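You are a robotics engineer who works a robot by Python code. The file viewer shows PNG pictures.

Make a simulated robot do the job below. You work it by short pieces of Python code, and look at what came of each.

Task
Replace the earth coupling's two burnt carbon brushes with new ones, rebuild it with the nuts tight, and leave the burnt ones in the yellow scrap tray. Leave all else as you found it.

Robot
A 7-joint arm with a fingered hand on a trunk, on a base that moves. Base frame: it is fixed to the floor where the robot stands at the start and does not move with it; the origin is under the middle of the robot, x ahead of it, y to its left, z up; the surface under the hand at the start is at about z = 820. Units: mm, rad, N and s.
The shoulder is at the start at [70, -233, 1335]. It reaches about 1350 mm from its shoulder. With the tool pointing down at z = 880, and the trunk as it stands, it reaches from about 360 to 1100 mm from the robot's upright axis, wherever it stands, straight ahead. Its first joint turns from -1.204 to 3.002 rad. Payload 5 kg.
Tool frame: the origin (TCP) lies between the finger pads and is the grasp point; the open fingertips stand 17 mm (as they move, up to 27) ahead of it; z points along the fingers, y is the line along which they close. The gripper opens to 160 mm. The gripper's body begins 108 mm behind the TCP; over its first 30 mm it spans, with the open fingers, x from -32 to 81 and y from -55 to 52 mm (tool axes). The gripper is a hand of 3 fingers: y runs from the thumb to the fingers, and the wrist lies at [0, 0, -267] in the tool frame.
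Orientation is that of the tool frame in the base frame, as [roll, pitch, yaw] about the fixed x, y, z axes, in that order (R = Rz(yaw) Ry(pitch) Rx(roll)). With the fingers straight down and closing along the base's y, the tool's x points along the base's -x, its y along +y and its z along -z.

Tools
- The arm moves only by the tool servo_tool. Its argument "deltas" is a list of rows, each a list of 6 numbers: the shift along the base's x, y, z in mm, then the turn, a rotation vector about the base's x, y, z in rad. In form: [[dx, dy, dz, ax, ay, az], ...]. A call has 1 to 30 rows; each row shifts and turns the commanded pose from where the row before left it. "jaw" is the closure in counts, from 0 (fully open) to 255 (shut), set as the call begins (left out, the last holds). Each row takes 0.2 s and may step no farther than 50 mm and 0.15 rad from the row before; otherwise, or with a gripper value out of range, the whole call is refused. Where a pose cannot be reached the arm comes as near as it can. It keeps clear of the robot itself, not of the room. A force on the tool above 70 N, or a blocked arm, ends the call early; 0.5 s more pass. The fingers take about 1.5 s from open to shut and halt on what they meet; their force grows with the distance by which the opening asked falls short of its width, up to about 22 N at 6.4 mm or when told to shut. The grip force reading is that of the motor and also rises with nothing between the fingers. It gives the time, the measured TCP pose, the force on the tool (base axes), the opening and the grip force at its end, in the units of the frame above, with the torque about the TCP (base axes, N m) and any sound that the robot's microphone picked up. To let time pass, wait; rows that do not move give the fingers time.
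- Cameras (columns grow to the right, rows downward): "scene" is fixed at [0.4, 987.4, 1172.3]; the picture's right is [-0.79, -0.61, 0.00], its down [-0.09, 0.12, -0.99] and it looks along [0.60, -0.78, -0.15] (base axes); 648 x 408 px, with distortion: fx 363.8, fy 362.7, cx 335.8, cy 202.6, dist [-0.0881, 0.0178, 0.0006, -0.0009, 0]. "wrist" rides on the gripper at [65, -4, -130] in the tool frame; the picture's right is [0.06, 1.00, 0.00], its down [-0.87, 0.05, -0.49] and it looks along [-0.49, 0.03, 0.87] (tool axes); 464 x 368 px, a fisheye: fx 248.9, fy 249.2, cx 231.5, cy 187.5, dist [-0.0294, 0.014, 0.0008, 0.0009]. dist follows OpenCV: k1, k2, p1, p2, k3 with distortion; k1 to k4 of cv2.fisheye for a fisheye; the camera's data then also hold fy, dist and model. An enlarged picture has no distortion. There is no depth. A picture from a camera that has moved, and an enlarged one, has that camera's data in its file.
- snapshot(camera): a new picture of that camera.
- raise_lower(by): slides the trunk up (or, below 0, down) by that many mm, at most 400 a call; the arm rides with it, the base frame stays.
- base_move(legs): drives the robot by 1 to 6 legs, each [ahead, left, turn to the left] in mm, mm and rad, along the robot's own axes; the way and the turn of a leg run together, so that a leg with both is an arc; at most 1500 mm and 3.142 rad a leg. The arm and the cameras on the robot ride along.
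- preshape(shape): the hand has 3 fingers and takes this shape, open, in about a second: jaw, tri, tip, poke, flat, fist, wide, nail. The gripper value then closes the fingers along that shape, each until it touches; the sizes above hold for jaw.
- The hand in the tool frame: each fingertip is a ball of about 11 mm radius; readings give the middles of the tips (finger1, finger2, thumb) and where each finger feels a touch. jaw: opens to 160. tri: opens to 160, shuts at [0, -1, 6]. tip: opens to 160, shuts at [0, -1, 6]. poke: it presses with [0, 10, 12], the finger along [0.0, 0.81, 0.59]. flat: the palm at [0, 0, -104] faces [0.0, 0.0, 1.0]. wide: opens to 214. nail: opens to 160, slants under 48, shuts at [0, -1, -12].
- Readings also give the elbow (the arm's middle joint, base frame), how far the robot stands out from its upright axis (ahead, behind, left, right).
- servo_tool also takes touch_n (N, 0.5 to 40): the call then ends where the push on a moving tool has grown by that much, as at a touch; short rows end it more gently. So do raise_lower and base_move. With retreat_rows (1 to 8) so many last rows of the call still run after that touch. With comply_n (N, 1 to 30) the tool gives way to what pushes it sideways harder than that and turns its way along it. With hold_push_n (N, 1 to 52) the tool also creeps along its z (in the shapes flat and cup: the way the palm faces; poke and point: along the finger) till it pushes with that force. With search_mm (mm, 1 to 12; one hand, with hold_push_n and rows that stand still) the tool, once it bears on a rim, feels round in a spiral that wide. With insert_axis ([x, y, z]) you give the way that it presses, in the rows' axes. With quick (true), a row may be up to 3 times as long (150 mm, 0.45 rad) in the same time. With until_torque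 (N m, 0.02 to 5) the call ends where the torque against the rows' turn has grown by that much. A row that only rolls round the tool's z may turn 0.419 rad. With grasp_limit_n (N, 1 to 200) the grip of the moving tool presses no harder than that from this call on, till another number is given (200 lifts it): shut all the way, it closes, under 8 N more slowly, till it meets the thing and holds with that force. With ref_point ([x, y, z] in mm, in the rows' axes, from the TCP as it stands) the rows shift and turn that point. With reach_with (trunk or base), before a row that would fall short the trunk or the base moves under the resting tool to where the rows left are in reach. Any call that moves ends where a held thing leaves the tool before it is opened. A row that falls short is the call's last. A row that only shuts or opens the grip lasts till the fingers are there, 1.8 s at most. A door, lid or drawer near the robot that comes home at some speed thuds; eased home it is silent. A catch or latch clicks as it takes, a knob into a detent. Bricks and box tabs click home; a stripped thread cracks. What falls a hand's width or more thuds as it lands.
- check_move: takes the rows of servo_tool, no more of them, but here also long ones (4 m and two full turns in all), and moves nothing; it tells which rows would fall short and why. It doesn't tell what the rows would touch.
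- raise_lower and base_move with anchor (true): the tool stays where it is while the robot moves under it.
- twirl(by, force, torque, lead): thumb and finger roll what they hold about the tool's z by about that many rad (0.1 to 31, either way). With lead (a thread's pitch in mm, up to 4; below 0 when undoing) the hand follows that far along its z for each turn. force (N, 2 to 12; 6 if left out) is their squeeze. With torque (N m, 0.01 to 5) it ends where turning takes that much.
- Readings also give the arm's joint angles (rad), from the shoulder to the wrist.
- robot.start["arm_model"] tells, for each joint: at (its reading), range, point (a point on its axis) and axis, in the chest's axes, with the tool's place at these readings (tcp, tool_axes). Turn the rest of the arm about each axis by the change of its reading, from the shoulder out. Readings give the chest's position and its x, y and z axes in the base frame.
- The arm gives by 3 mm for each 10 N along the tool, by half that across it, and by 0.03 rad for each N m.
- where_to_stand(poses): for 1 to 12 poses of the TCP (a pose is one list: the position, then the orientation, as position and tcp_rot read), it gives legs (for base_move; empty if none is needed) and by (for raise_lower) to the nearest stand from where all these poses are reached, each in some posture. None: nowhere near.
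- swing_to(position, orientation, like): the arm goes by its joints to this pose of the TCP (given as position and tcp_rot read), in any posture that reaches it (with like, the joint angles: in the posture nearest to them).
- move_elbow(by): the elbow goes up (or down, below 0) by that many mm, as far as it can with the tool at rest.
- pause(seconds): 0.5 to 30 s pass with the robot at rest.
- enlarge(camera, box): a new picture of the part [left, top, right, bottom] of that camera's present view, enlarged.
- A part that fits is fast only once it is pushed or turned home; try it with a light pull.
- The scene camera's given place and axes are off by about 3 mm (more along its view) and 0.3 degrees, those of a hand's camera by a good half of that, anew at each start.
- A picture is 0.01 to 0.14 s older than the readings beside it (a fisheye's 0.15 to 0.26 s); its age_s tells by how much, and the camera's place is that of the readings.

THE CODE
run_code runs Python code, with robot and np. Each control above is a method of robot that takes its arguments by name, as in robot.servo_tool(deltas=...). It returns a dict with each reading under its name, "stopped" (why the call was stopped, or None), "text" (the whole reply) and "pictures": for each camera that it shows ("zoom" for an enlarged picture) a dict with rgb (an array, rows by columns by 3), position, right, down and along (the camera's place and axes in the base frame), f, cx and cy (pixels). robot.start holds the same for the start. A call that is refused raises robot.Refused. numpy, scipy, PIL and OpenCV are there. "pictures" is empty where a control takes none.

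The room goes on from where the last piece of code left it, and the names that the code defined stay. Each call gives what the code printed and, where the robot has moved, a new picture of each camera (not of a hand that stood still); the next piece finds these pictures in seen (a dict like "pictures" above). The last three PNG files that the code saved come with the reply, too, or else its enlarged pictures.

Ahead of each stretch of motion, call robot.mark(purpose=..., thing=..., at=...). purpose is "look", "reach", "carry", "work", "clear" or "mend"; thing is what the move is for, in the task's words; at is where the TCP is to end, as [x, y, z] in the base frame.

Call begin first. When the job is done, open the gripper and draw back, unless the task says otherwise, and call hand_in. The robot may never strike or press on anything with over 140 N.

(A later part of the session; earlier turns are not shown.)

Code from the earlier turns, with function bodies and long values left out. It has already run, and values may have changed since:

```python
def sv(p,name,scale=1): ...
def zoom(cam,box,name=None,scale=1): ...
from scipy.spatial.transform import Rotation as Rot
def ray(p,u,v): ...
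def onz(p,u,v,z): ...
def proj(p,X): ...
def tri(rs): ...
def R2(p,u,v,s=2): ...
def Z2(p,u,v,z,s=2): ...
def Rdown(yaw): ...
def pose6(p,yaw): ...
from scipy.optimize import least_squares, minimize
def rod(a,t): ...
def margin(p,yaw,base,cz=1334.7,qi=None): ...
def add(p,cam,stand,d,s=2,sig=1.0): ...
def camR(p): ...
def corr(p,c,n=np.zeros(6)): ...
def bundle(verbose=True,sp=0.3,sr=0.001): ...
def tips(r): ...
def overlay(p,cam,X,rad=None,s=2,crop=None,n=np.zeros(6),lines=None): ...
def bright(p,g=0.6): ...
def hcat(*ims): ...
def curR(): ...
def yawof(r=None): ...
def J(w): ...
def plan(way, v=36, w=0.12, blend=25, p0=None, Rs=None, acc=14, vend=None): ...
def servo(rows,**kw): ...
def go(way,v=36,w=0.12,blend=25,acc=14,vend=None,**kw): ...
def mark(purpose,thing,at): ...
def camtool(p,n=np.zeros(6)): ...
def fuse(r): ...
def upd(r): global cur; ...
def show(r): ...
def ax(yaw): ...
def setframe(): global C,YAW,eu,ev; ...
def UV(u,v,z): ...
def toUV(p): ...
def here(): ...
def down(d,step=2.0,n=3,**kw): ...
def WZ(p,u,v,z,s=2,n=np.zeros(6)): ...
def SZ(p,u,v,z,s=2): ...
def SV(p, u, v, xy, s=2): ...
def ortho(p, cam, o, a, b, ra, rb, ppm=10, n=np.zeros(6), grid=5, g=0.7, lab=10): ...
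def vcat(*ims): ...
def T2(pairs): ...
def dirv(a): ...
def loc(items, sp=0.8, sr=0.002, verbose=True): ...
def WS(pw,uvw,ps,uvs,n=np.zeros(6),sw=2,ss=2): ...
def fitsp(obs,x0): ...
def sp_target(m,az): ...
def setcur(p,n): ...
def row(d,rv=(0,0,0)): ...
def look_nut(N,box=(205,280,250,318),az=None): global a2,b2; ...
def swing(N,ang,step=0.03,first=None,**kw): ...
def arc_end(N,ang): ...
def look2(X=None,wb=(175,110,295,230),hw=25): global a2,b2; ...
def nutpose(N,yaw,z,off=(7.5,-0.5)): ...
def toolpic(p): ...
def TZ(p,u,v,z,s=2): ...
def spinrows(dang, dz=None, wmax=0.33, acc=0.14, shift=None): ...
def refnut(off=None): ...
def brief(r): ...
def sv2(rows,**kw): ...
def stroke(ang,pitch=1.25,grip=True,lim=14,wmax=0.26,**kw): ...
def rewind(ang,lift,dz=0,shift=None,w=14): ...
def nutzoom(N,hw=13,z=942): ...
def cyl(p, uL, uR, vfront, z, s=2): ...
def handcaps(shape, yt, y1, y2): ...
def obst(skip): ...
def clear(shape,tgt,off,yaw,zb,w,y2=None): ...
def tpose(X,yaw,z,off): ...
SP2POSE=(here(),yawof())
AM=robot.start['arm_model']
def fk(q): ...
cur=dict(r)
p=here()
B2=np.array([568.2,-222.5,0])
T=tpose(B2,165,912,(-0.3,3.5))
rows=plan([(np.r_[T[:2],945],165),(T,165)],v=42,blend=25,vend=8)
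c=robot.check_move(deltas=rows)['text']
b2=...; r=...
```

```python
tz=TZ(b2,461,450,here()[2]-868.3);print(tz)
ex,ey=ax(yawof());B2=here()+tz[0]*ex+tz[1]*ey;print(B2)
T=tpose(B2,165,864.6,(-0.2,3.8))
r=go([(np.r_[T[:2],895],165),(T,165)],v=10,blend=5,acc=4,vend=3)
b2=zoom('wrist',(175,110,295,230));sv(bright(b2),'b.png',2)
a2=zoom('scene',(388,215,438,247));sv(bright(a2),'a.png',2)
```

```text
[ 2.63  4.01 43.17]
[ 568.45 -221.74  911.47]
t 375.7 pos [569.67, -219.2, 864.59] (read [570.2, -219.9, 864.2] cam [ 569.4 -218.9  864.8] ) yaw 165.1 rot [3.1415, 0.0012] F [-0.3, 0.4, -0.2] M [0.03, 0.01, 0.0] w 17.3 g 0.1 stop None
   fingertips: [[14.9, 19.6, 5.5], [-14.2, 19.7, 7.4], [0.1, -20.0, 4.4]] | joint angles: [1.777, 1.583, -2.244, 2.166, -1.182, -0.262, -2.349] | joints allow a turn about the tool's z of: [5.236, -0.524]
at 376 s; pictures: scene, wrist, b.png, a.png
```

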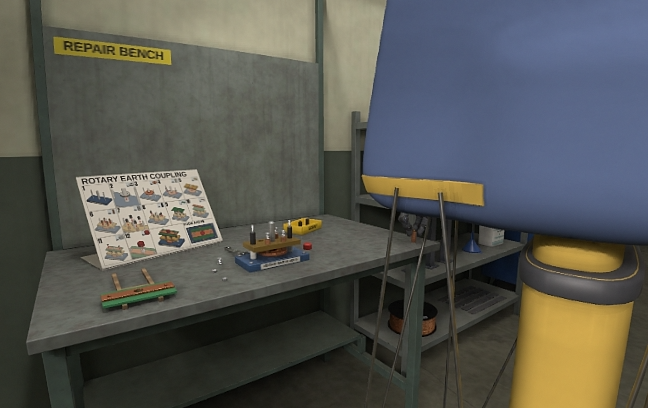

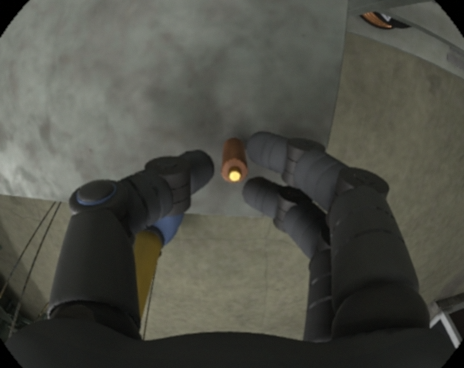

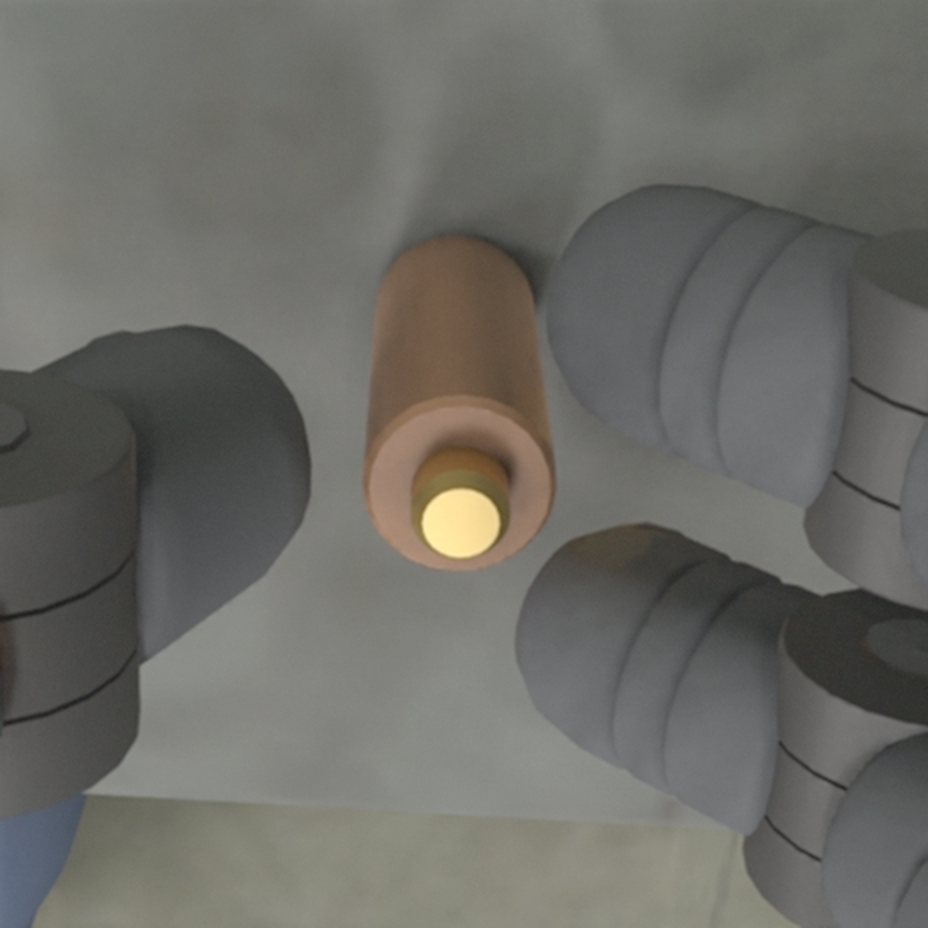

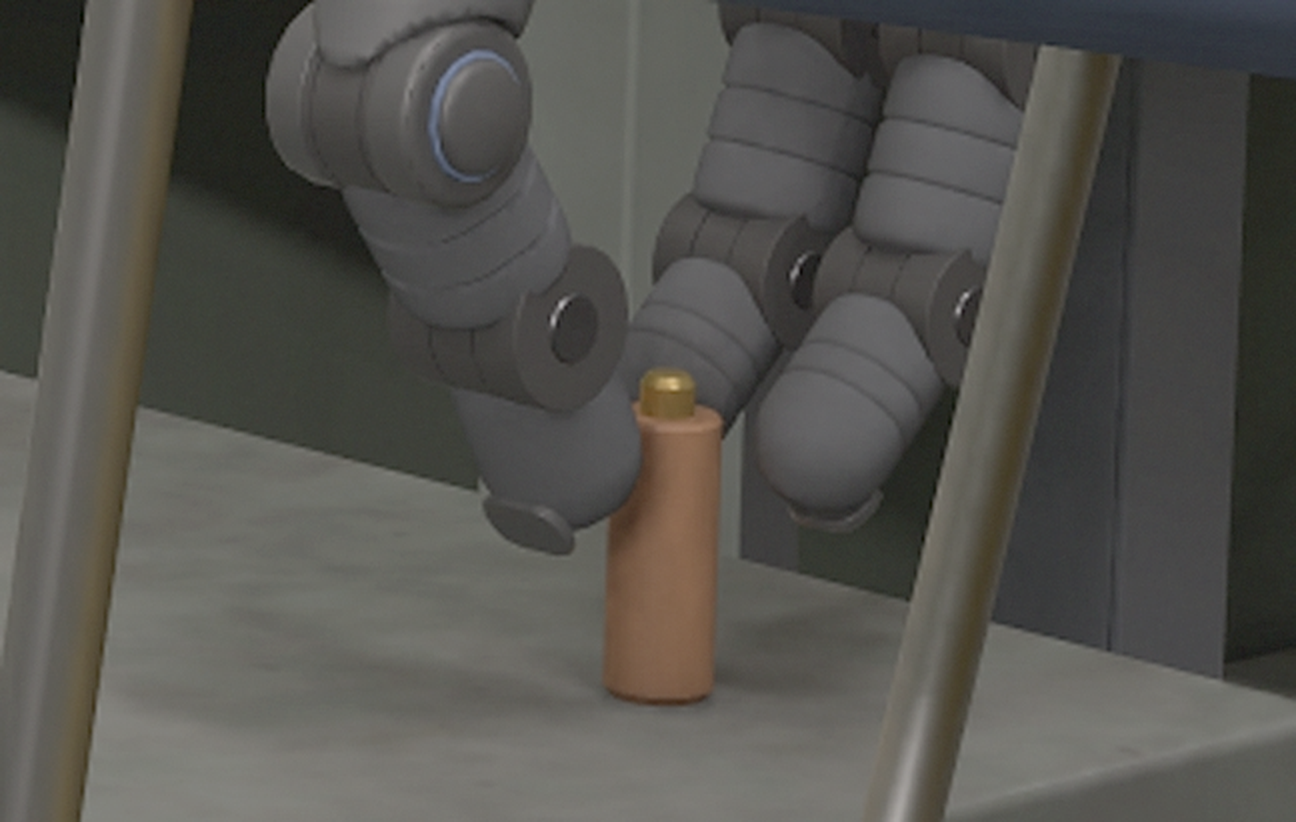

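```python
r=servo([[0]*6,[0]*6],jaw=255,grasp_limit_n=6)
p=here();BL=np.array([839.6,275.2,0]);T=tpose(BL,228.2,938,(-0.6,3.4))
way=[(np.r_[p[:2],930],165),(np.r_[T[:2]+[-60,-110],1008],214),(np.r_[T[:2],1008],228.2),(T,228.2)]
rows=plan(way,v=38,w=0.13,blend=28,acc=8,vend=5);c=robot.check_move(deltas=rows)['text'];print(len(rows),c)
if c.startswith('every') and r['width']<5 and r['text'].count('touch: [[')==1:
    mark('carry','new carbon brush',np.r_[T[:2],904]);r=servo(rows)
    look2(X=np.r_[BL[:2],905],wb=(205,120,265,180),hw=25)
    wf=zoom('wrist',(140,70,340,270));sv(bright(wf),'c.png',2)
```

```text
t 377.0 pos [569.98, -219.46, 864.59] (read [570.5, -220.1, 864.2] cam [ 569.8 -219.2  864.8] ) yaw 165.1 rot [-3.1415, 0.0012] F [-0.2, 0.3, -0.1] M [0.05, -0.01, 0.0] w 2.8 g 6.2 stop None
   mean force: [-0.09, -0.04, 0.34] | fingertips: [[14.9, 13.2, 5.9], [-15.0, 10.1, 5.8], [0.0, -12.6, 4.6]] | touch: [[8.4, 8.0, 5.4], [-7.5, 6.8, 6.0], [-0.1, -2.8, 4.3]] | joint angles: [1.778, 1.583, -2.243, 2.166, -1.182, -0.262, -2.349] | joints allow a turn about the tool's z of: [5.236, -0.524]
24 every row is in reach
fingertips at the last pose, as now bent (base frame): [[858.0, 281.0, 933.0], [836.0, 261.0, 933.0], [829.0, 287.0, 934.0]]
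t 382.1 pos [837.92, 279.44, 938.95] (read [837.6, 278.8, 938.0] cam [838.1 279.7 939.4] ) yaw -132.1 rot [-3.1394, -0.0061] F [-0.8, 0.1, -1.1] M [0.02, -0.02, 0.02] w 1.5 g 4.9 stop None
   fingertips: [[14.9, 13.2, 5.9], [-14.7, 11.8, 5.3], [0.0, -12.6, 4.6]] | touch: [[8.3, 7.9, 5.5], [-7.1, 7.0, 6.0], [-0.5, -2.5, 4.9]] | joint angles: [1.728, 0.463, -2.044, 1.911, -1.143, -0.003, -2.564] | joints allow a turn about the tool's z of: [5.585, -0.524]
at 382 s; pictures: scene, wrist, b.png, a.png, c.png
```

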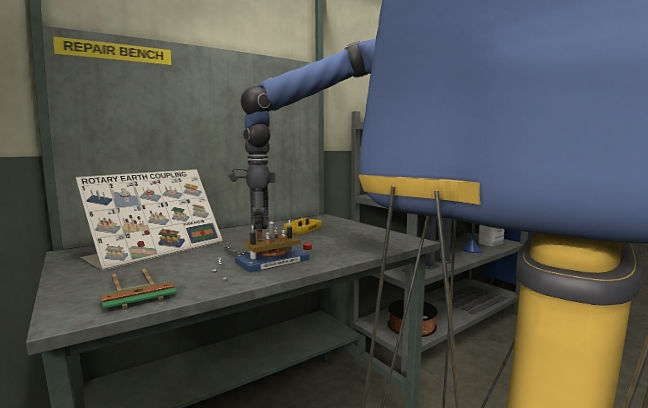

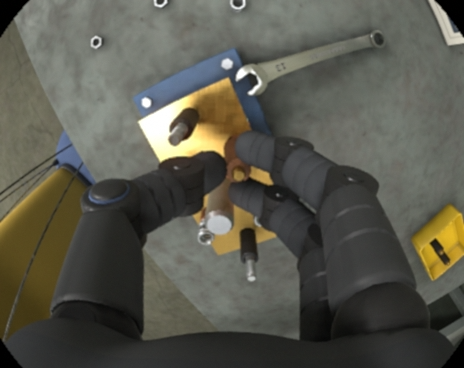

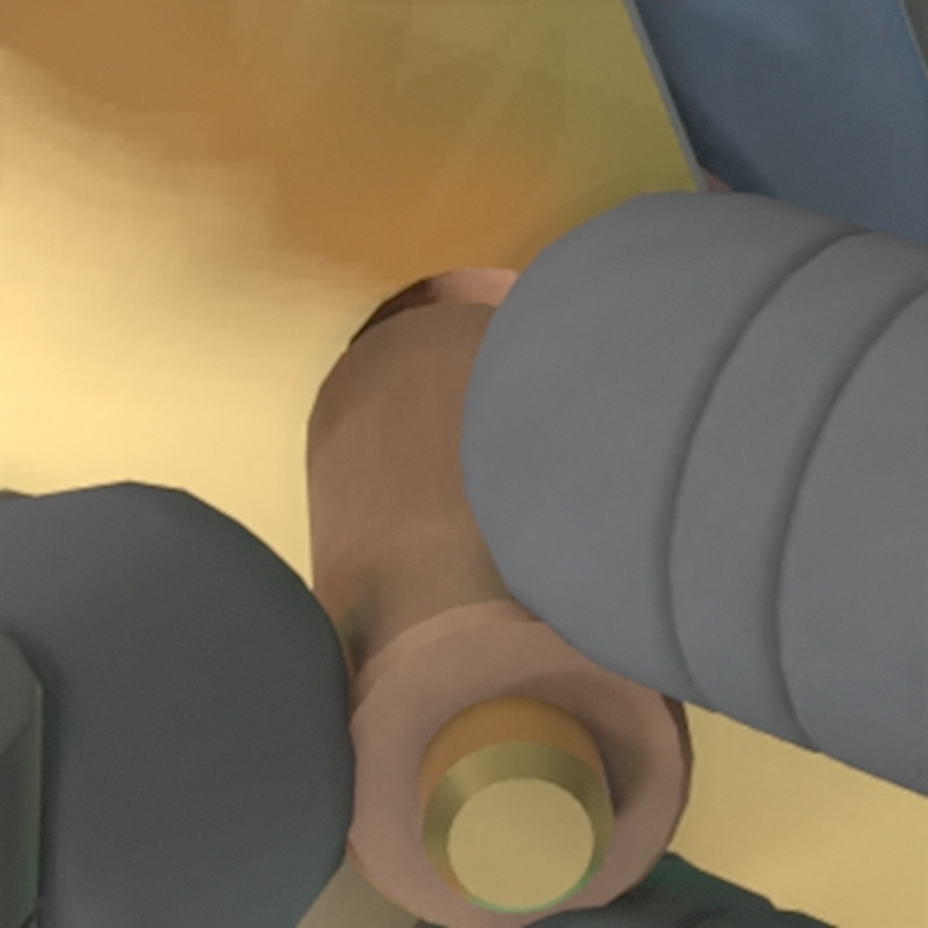

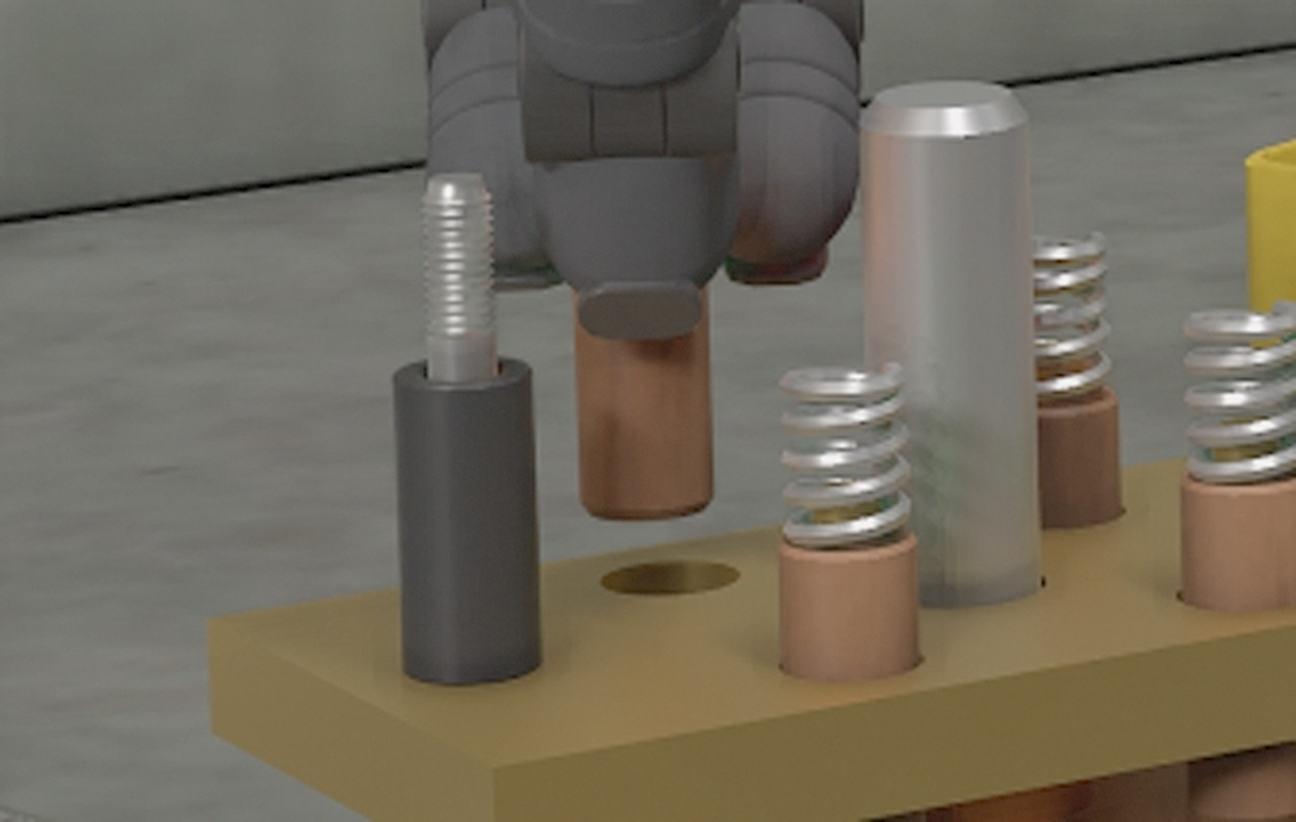

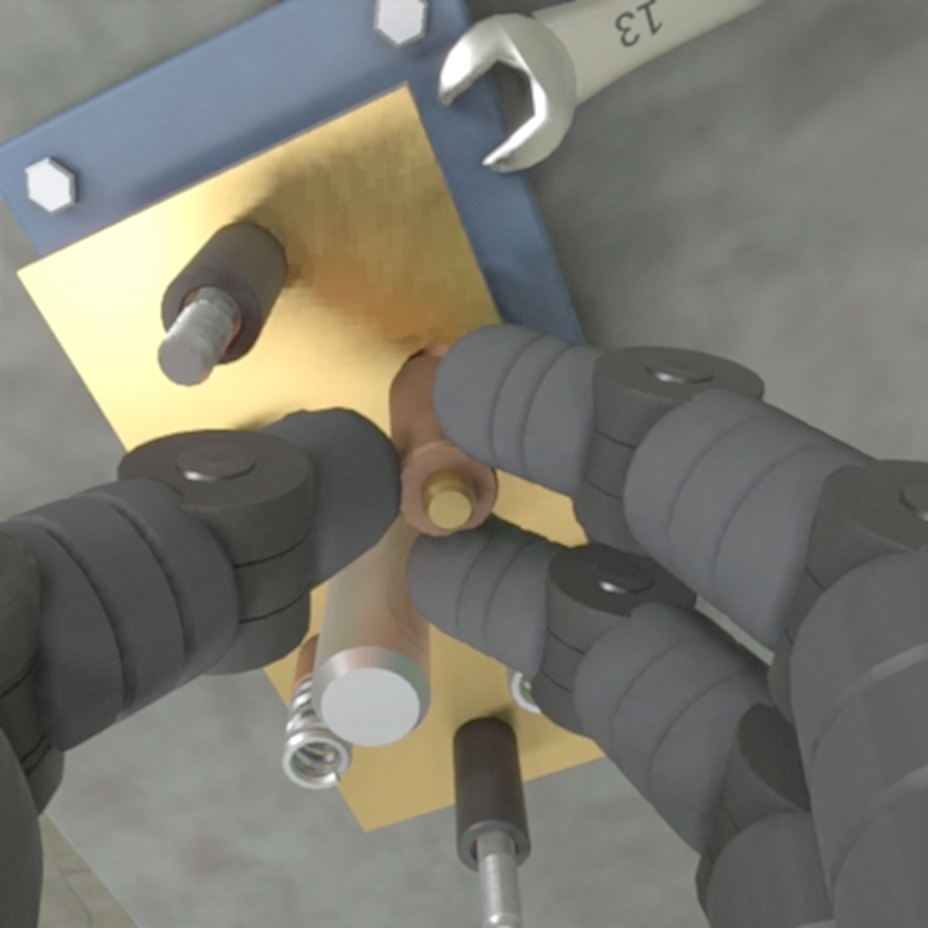

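```python
print('hole',SV(a2,671,577,BL),'foot',SV(a2,647.5,504,BL),'mid',SV(a2,643,345,BL))
n=loc([(wf,{'studL':(184,360),'shaft':(371,704),'amberBL':(407,84),'amberFL':(17,272),'amberFR':(366,831),'boltFL':(50,184),'boltBL':(401,19)},2)])
t,Rr=camtool(wf,n);print(t);print('hole in tool',Rr.inv().apply(np.r_[BL[:2],886]-t))
def fitc(pts,r):
    pts=np.array(pts)[:,:2];s=least_squares(lambda c:np.linalg.norm(pts-c,axis=1)-r,pts.mean(0)+[-4,3]);return np.round(s.x,2),np.round(s.fun,2)
zh=t[2]-886
print('hole',fitc([TZ(b2,u,v,zh) for u,v in [(352,343),(385,302),(425,278),(470,266),(515,268)]],8.4))
print('foot',fitc([TZ(b2,u,v,43.5) for u,v in [(308,440),(320,388),(352,343),(400,311),(450,301),(490,305)]],8.0))
print('top',TZ(b2,520,845,-3.7))
```

```text
hole [  0.09 886.01] foot [ -2.41 895.19] mid [ -2.35 914.82]
loc [-1.01  0.6   3.37  0.9   0.35 -0.01] res [-0.6  0.8 -0.   0.7  0.2 -0.3  2.1 -1.4 -0.7  0.1 -0.5  2.7 -0.4 -2.5]
[837.01 280.44 942.71]
hole in tool [-2.55  5.62 56.67]
hole (array([-2.71,  5.73]), array([ 0.01,  0.01, -0.03,  0.  ,  0.02]))
foot (array([-0.15,  3.93]), array([-0.01, -0.01, -0.01,  0.06,  0.01, -0.05]))
top [ 0.11  5.98 -3.7 ]
at 382 s; pictures: none, as the robot has not moved
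```

```python
ex,ey=ax(yawof());d=-2.5*ex+1.7*ey
r=servo([row(d*0.6+[0,0,-2]),row(d*0.4+[0,0,-2.5]),row([0,0,-2])]+[row([0,0,-1.3])]*6,touch_n=2)
look2(X=np.r_[BL[:2],905],wb=(175,90,295,210),hw=25)
```

```text
t 384.2 pos [837.47, 275.86, 925.57] (read [838.6, 275.4, 925.0] cam [837.  276.1 925.8] ) yaw -132.0 rot [-3.1389, -0.0062] F [-0.9, 0.2, -0.2] M [0.05, 0.01, 0.0] w 1.4 g 4.2 stop None
   fingertips: [[14.9, 13.2, 5.9], [-14.7, 11.8, 5.3], [0.0, -12.6, 4.6]] | touch: [[8.4, 8.0, 6.2], [-6.9, 6.7, 5.7], [0.2, -3.1, 6.1]] | joint angles: [1.71, 0.464, -2.053, 1.902, -1.133, -0.021, -2.576] | joints allow a turn about the tool's z of: [5.585, -0.524]
at 384 s; pictures: scene, wrist, b.png, a.png
```

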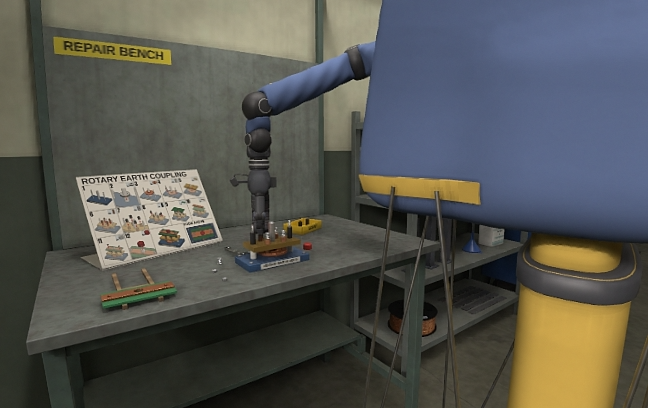

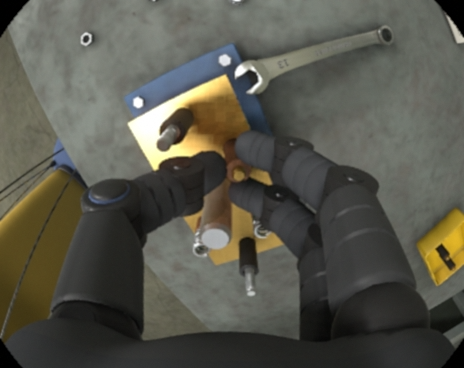

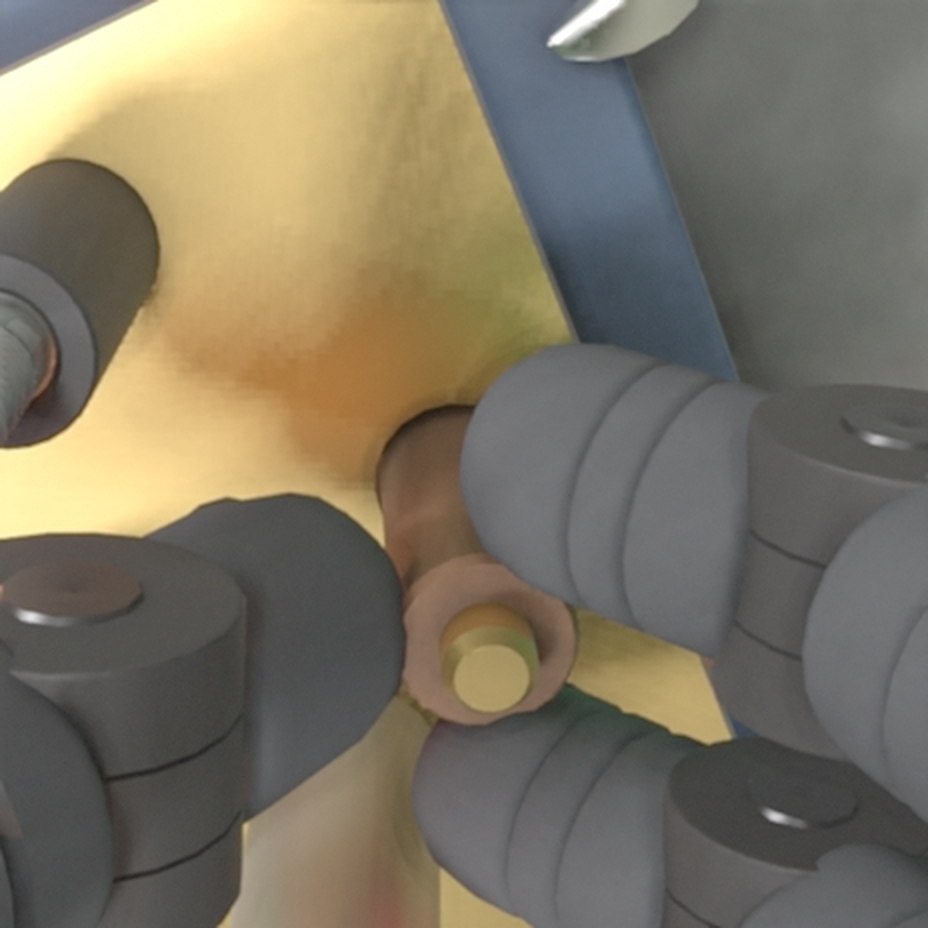

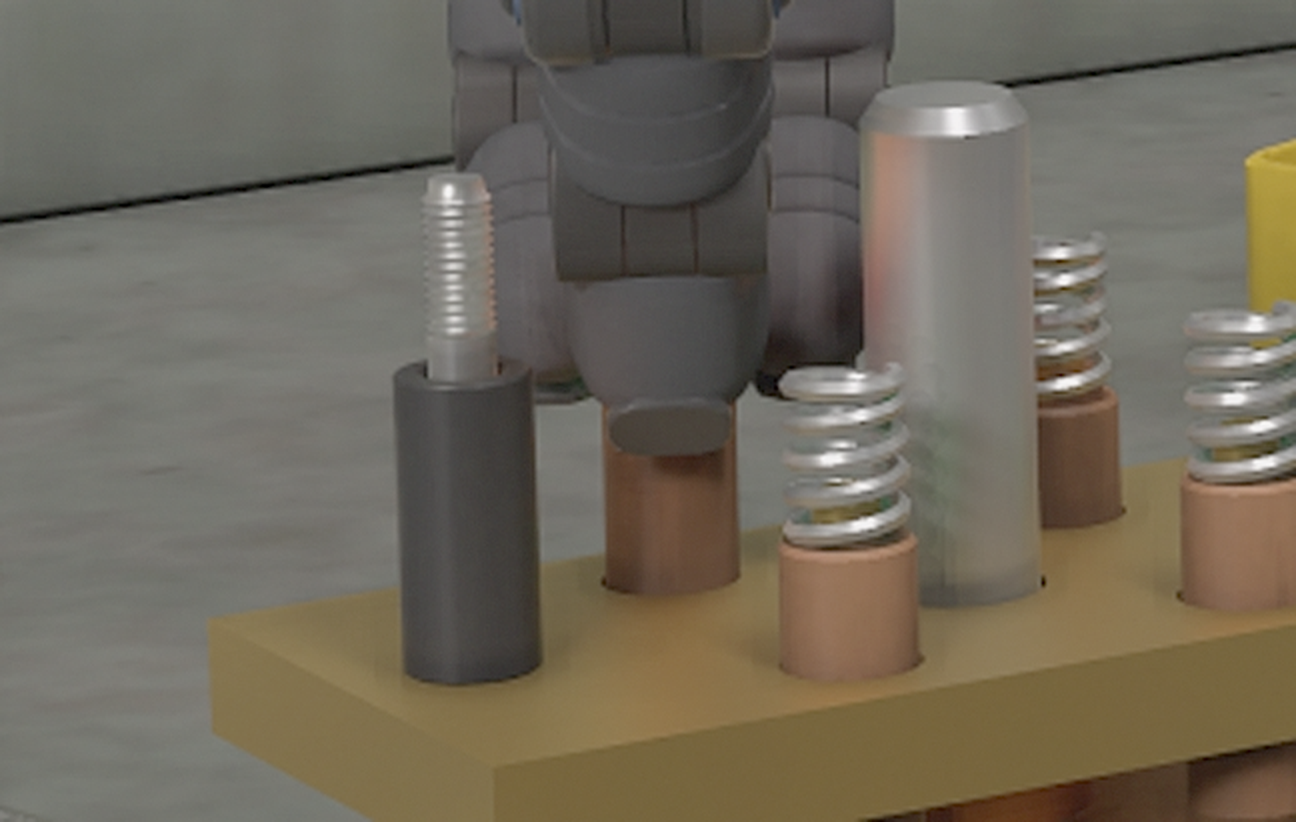

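```python
ds=np.array([2,3,3,3,3,2.5,2,1.5,1.2,1.0,0.8]);sh=0.7*ex-1.0*ey
r=servo([row(sh*d/ds.sum()+[0,0,-d]) for d in ds],touch_n=2.2)
if here()[2]<907:
    p=here();mark('clear','new carbon brush',p+[0,0,45])
    sv2([row(0.4*ey),row([0,0,2]+0.5*ey),row([0,0,4]),row([0,0,7]),row([0,0,10]),row([0,0,12])],jaw=J(13.5))
look2(X=np.r_[BL[:2],900],wb=(140,70,340,270),hw=35)
```

```text
t 386.7 pos [837.85, 278.1, 904.79] (read [838.2, 277.0, 904.2] cam [837.7 278.6 905. ] ) yaw -132.1 rot [-3.1391, -0.0042] F [-1.3, -0.4, -0.2] M [-0.02, 0.0, 0.03] w 0.8 g 5.1 stop stopped in row 10: the force on the tool changed by as much as was asked; the commanded pose now lies on the row's line, as far along as the tool got
   fingertips: [[15.4, 12.6, 6.3], [-14.6, 9.8, 7.7], [0.0, -12.6, 4.6]] | touch: [[8.3, 8.6, 5.7], [-7.0, 6.8, 7.1], [-1.9, -3.2, 4.8]] | joint angles: [1.682, 0.456, -2.061, 1.885, -1.119, -0.04, -2.585] | joints allow a turn about the tool's z of: [5.585, -0.524] | stopped in row 10: the force on the tool changed by as much as was asked; the commanded pose now lies on the row's line, as far along as the tool got
t 389.1 [838.1 275.4 940.3] yaw -132.1 F [-0.9, 0.0, 1.2] M [0.03, -0.01, 0.02] g 0.0 stop None | fingertips: [[15.5, 16.0, 5.7], [-15.0, 17.7, 6.6], [-0.1, -18.6, 4.6]]
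at 389 s; pictures: scene, wrist, b.png, a.png
```

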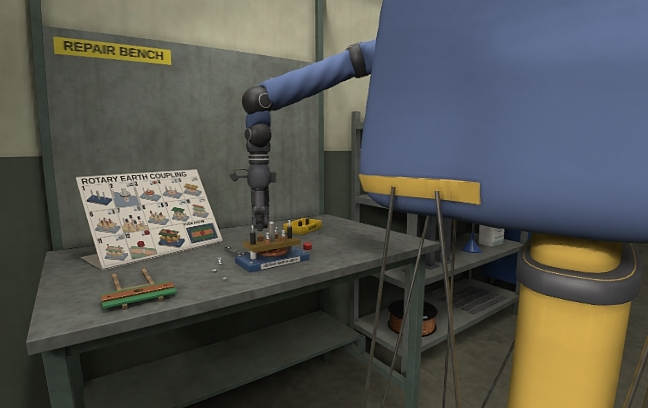

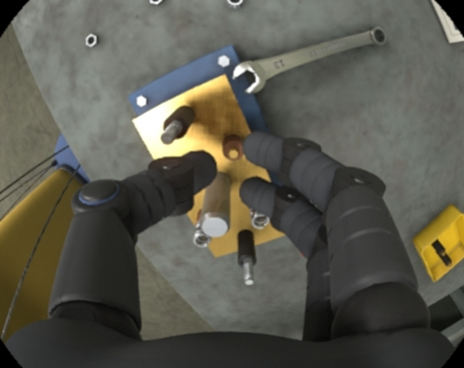

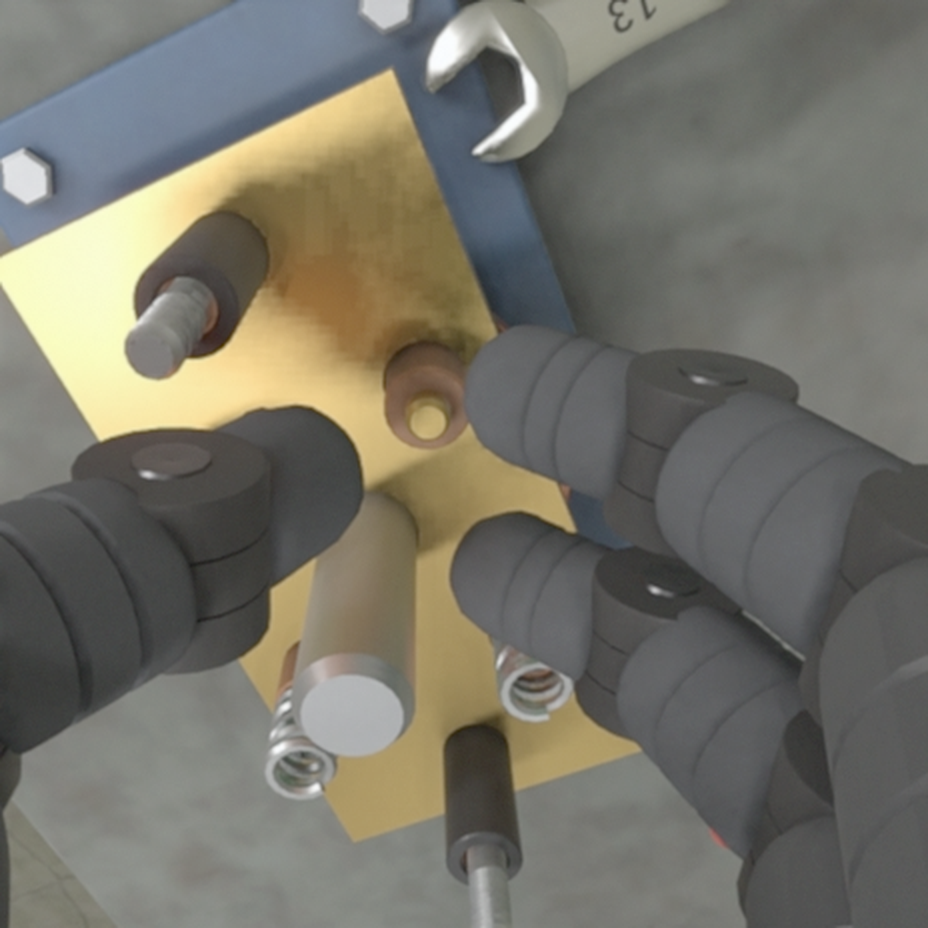

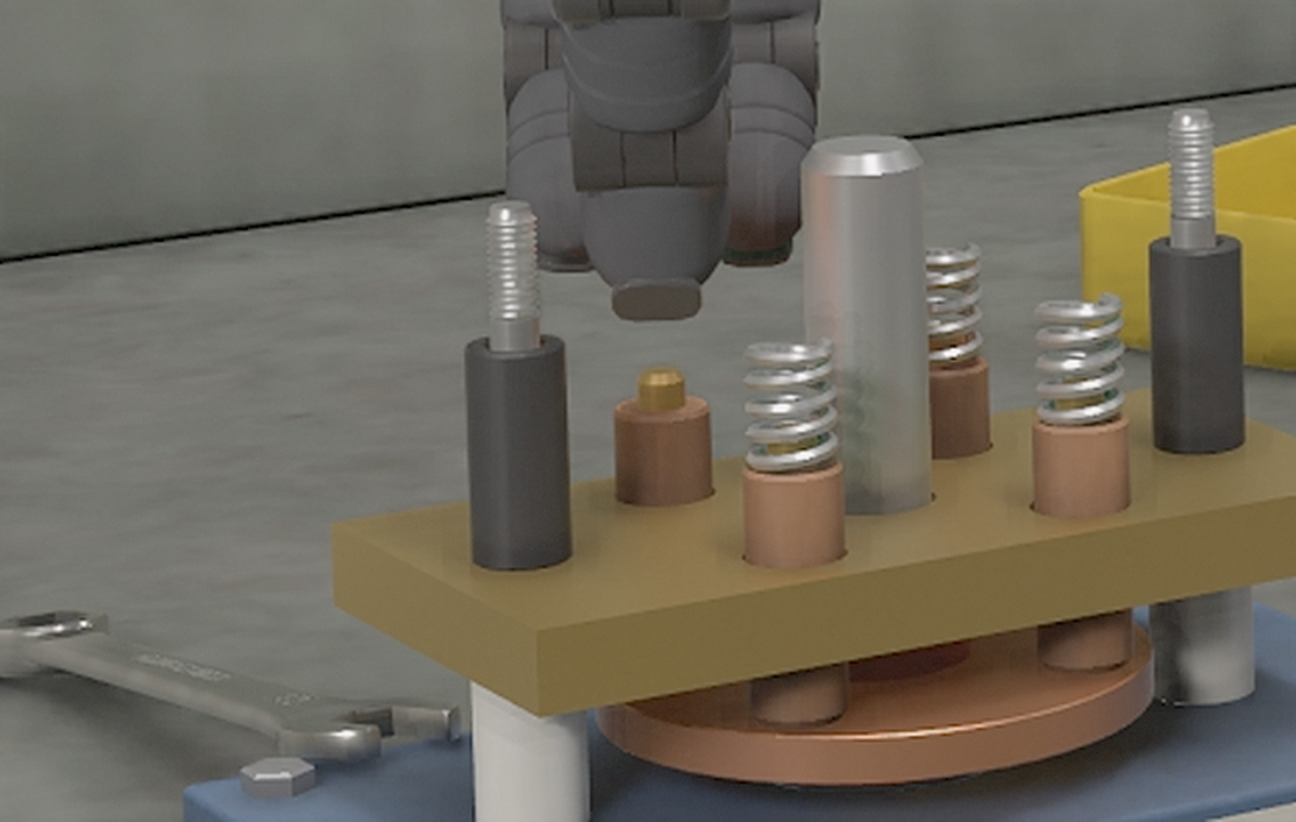

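```python
print('pin',SV(a2,660,372,BL))
S=SP2POSE[0]+ax(228.5)[0]*(-0.8)+ax(228.5)[1]*6.3;print(S)
p=here();T=tpose(S,228.4,866,(-0.2,4.8));mark('reach','spring of the back-left brush',np.r_[T[:2],840])
go([(np.r_[p[:2],978],228.3),(np.r_[T[:2],978],228.4),(T,228.4)],v=38,blend=25,acc=12,vend=8)
look2(X=np.r_[S[:2],840],wb=(175,100,295,220),hw=25)
```

```text
pin [ -0.32 906.81]
[915.69 373.98 838.75]
t 391.5 pos [912.65, 378.46, 866.28] (read [914.9, 378.1, 866.3] cam [911.7 378.6 866.3] ) yaw -131.5 rot [3.1383, 0.004] F [-0.1, -0.2, 0.6] M [-0.02, 0.0, 0.0] w 13.2 g 0.1 stop None
   fingertips: [[15.5, 16.0, 5.7], [-15.0, 17.7, 6.6], [-0.1, -18.6, 4.6]] | joint angles: [1.607, 0.241, -2.039, 1.578, -1.119, 0.024, -2.653] | joints allow a turn about the tool's z of: [5.76, -0.524]
at 392 s; pictures: scene, wrist, b.png, a.png
```

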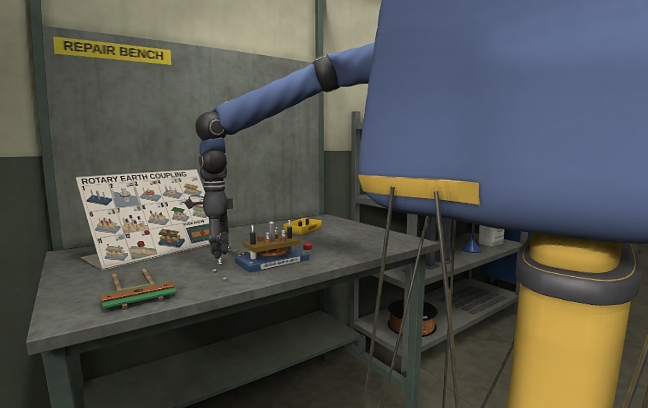

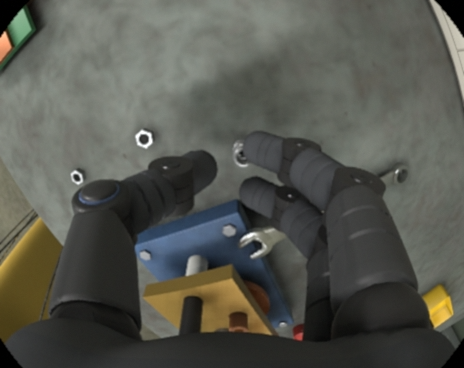

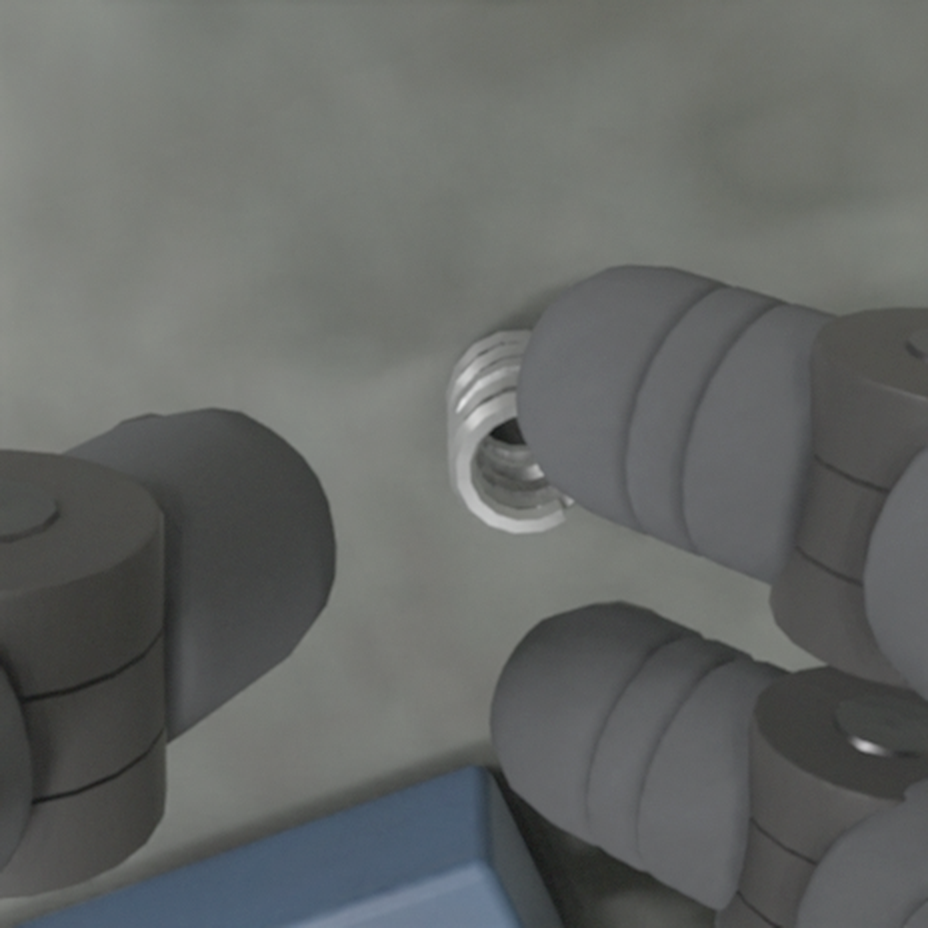

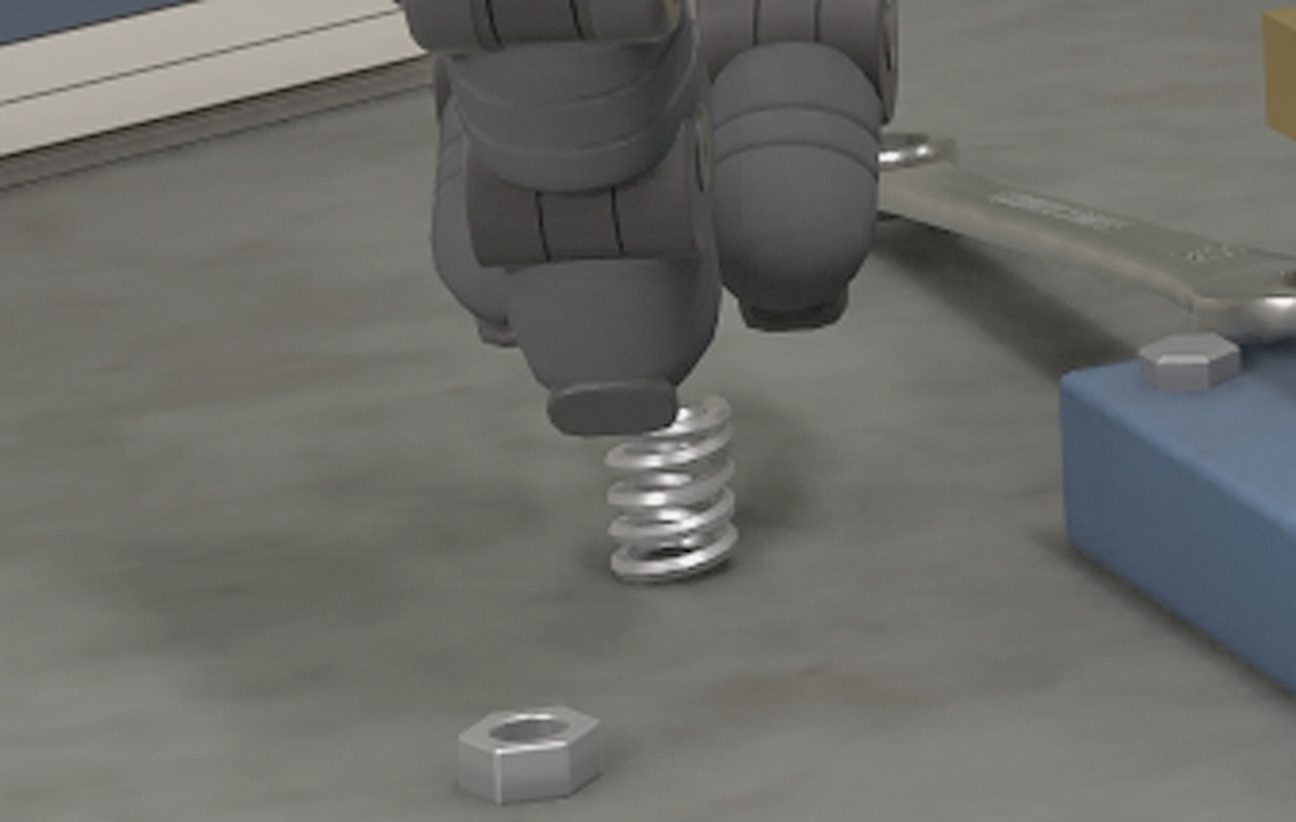

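```python
tz=TZ(b2,523,467,here()[2]-838.3);print(tz,TZ(b2,448,465,here()[2]-838.3))
ex,ey=ax(yawof());S=here()+tz[0]*ex+tz[1]*ey;print(S)
T=tpose(S,228.4,839.8,(-0.2,4.8))
r=go([(np.r_[T[:2],859],228.4),(T,228.4)],v=6,blend=3,acc=3,vend=2,touch_n=2.5)
look2(X=np.r_[S[:2],840],wb=(180,115,290,225),hw=25)
```

```text
[-1.35 10.01 27.98] [-1.57  2.82 27.98]
[919.25 370.82 866.28]
t 393.4 pos [914.68, 374.02, 839.41] (read [915.6, 372.5, 839.0] cam [914.3 374.7 839.6] ) yaw -131.5 rot [3.1374, 0.0042] F [0.1, -0.2, 0.2] M [0.03, 0.02, 0.02] w 13.2 g 0.1 stop None
   fingertips: [[15.5, 16.0, 5.7], [-15.0, 17.7, 6.6], [-0.1, -18.6, 4.6]] | joint angles: [1.576, 0.237, -2.054, 1.552, -1.096, 0.007, -2.672] | joints allow a turn about the tool's z of: [5.76, -0.524]
at 393 s; pictures: scene, wrist, b.png, a.png
```

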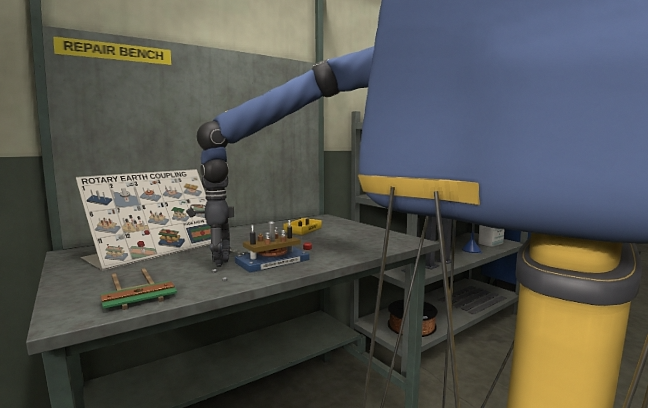

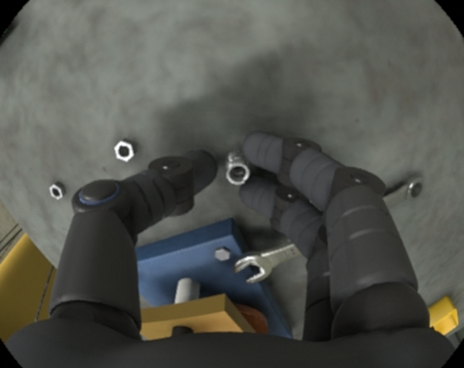

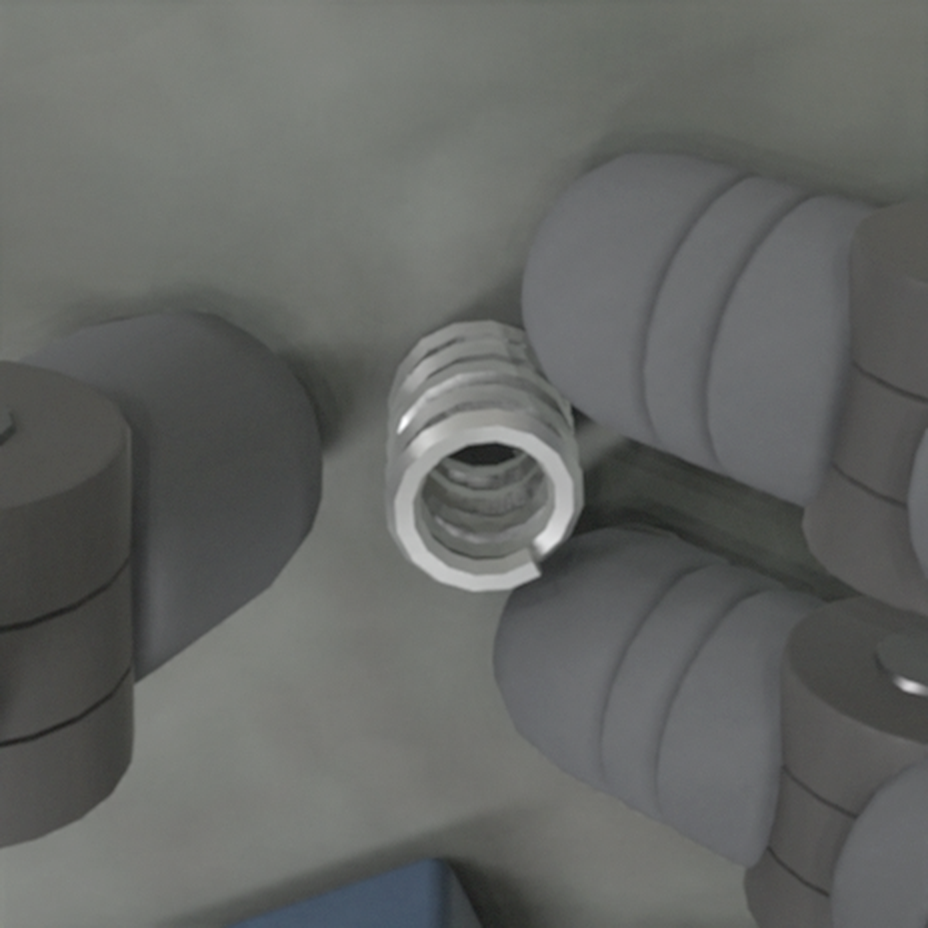

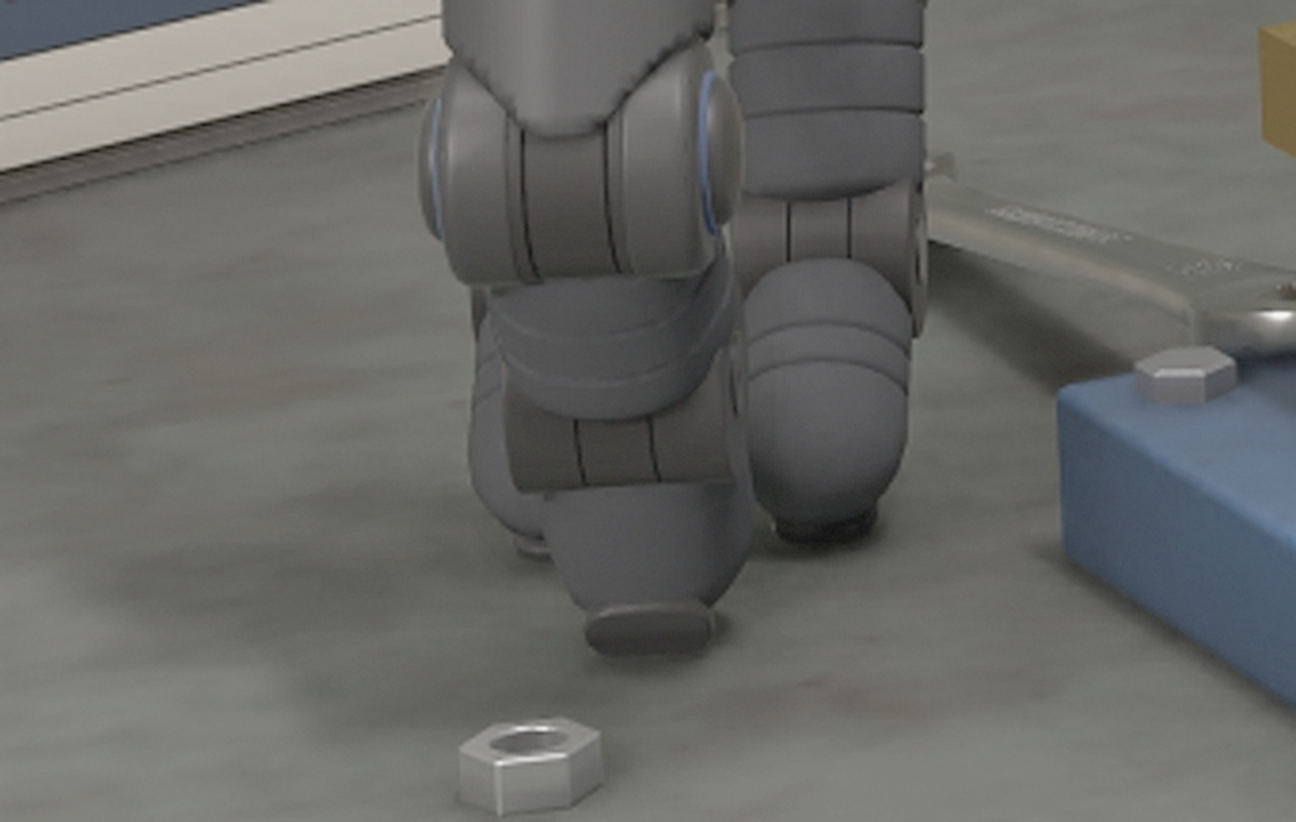

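```python
r=servo([[0]*6,[0]*6],jaw=255,grasp_limit_n=4)
if r['text'].count('touch: [[')==1:
    p=here();T=tpose(BL,228.4,931,(-0.3,6.0));mark('carry','spring of the back-left brush',np.r_[T[:2],920])
    go([(np.r_[p[:2],980],228.4),(np.r_[T[:2],980],228.4),(T,228.4)],v=30,blend=25,acc=7,vend=5)
look2(X=np.r_[BL[:2],910],wb=(180,115,290,225),hw=20)
wf=zoom('wrist',(140,70,340,270));sv(bright(wf),'c.png',2)
```

```text
t 394.7 pos [915.06, 374.11, 839.34] (read [915.9, 372.6, 839.0] cam [914.7 374.8 839.5] ) yaw -131.5 rot [3.1381, 0.0041] F [-0.6, -0.7, 1.7] M [0.02, 0.02, 0.01] w 0.0 g 3.9 stop None
   mean force: [-0.3, 0.47, 1.13] | fingertips: [[14.6, 11.3, 6.8], [-15.5, 9.0, 6.4], [0.3, -11.8, 4.7]] | touch: [[7.0, 6.4, 5.9], [-6.7, 6.3, 6.2], [1.0, -4.3, 7.4]] | joint angles: [1.576, 0.237, -2.054, 1.55, -1.094, 0.009, -2.674] | joints allow a turn about the tool's z of: [5.76, -0.524]
t 397.7 pos [835.32, 279.6, 930.5] (read [835.6, 279.3, 930.2] cam [835.2 279.7 930.6] ) yaw -131.6 rot [-3.1348, -0.0016] F [0.5, 0.8, 0.9] M [-0.02, -0.01, -0.01] w 0.0 g 4.3 stop None
   fingertips: [[14.6, 11.3, 6.8], [-15.5, 9.0, 6.4], [0.3, -11.8, 4.7]] | touch: [[7.5, 7.6, 5.7], [-7.7, 6.2, 5.8], [1.2, -2.0, 5.0]] | joint angles: [1.688, 0.471, -2.005, 1.904, -1.175, -0.023, -2.585] | joints allow a turn about the tool's z of: [5.585, -0.524]
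at 398 s; pictures: scene, wrist, b.png, a.png, c.png
```

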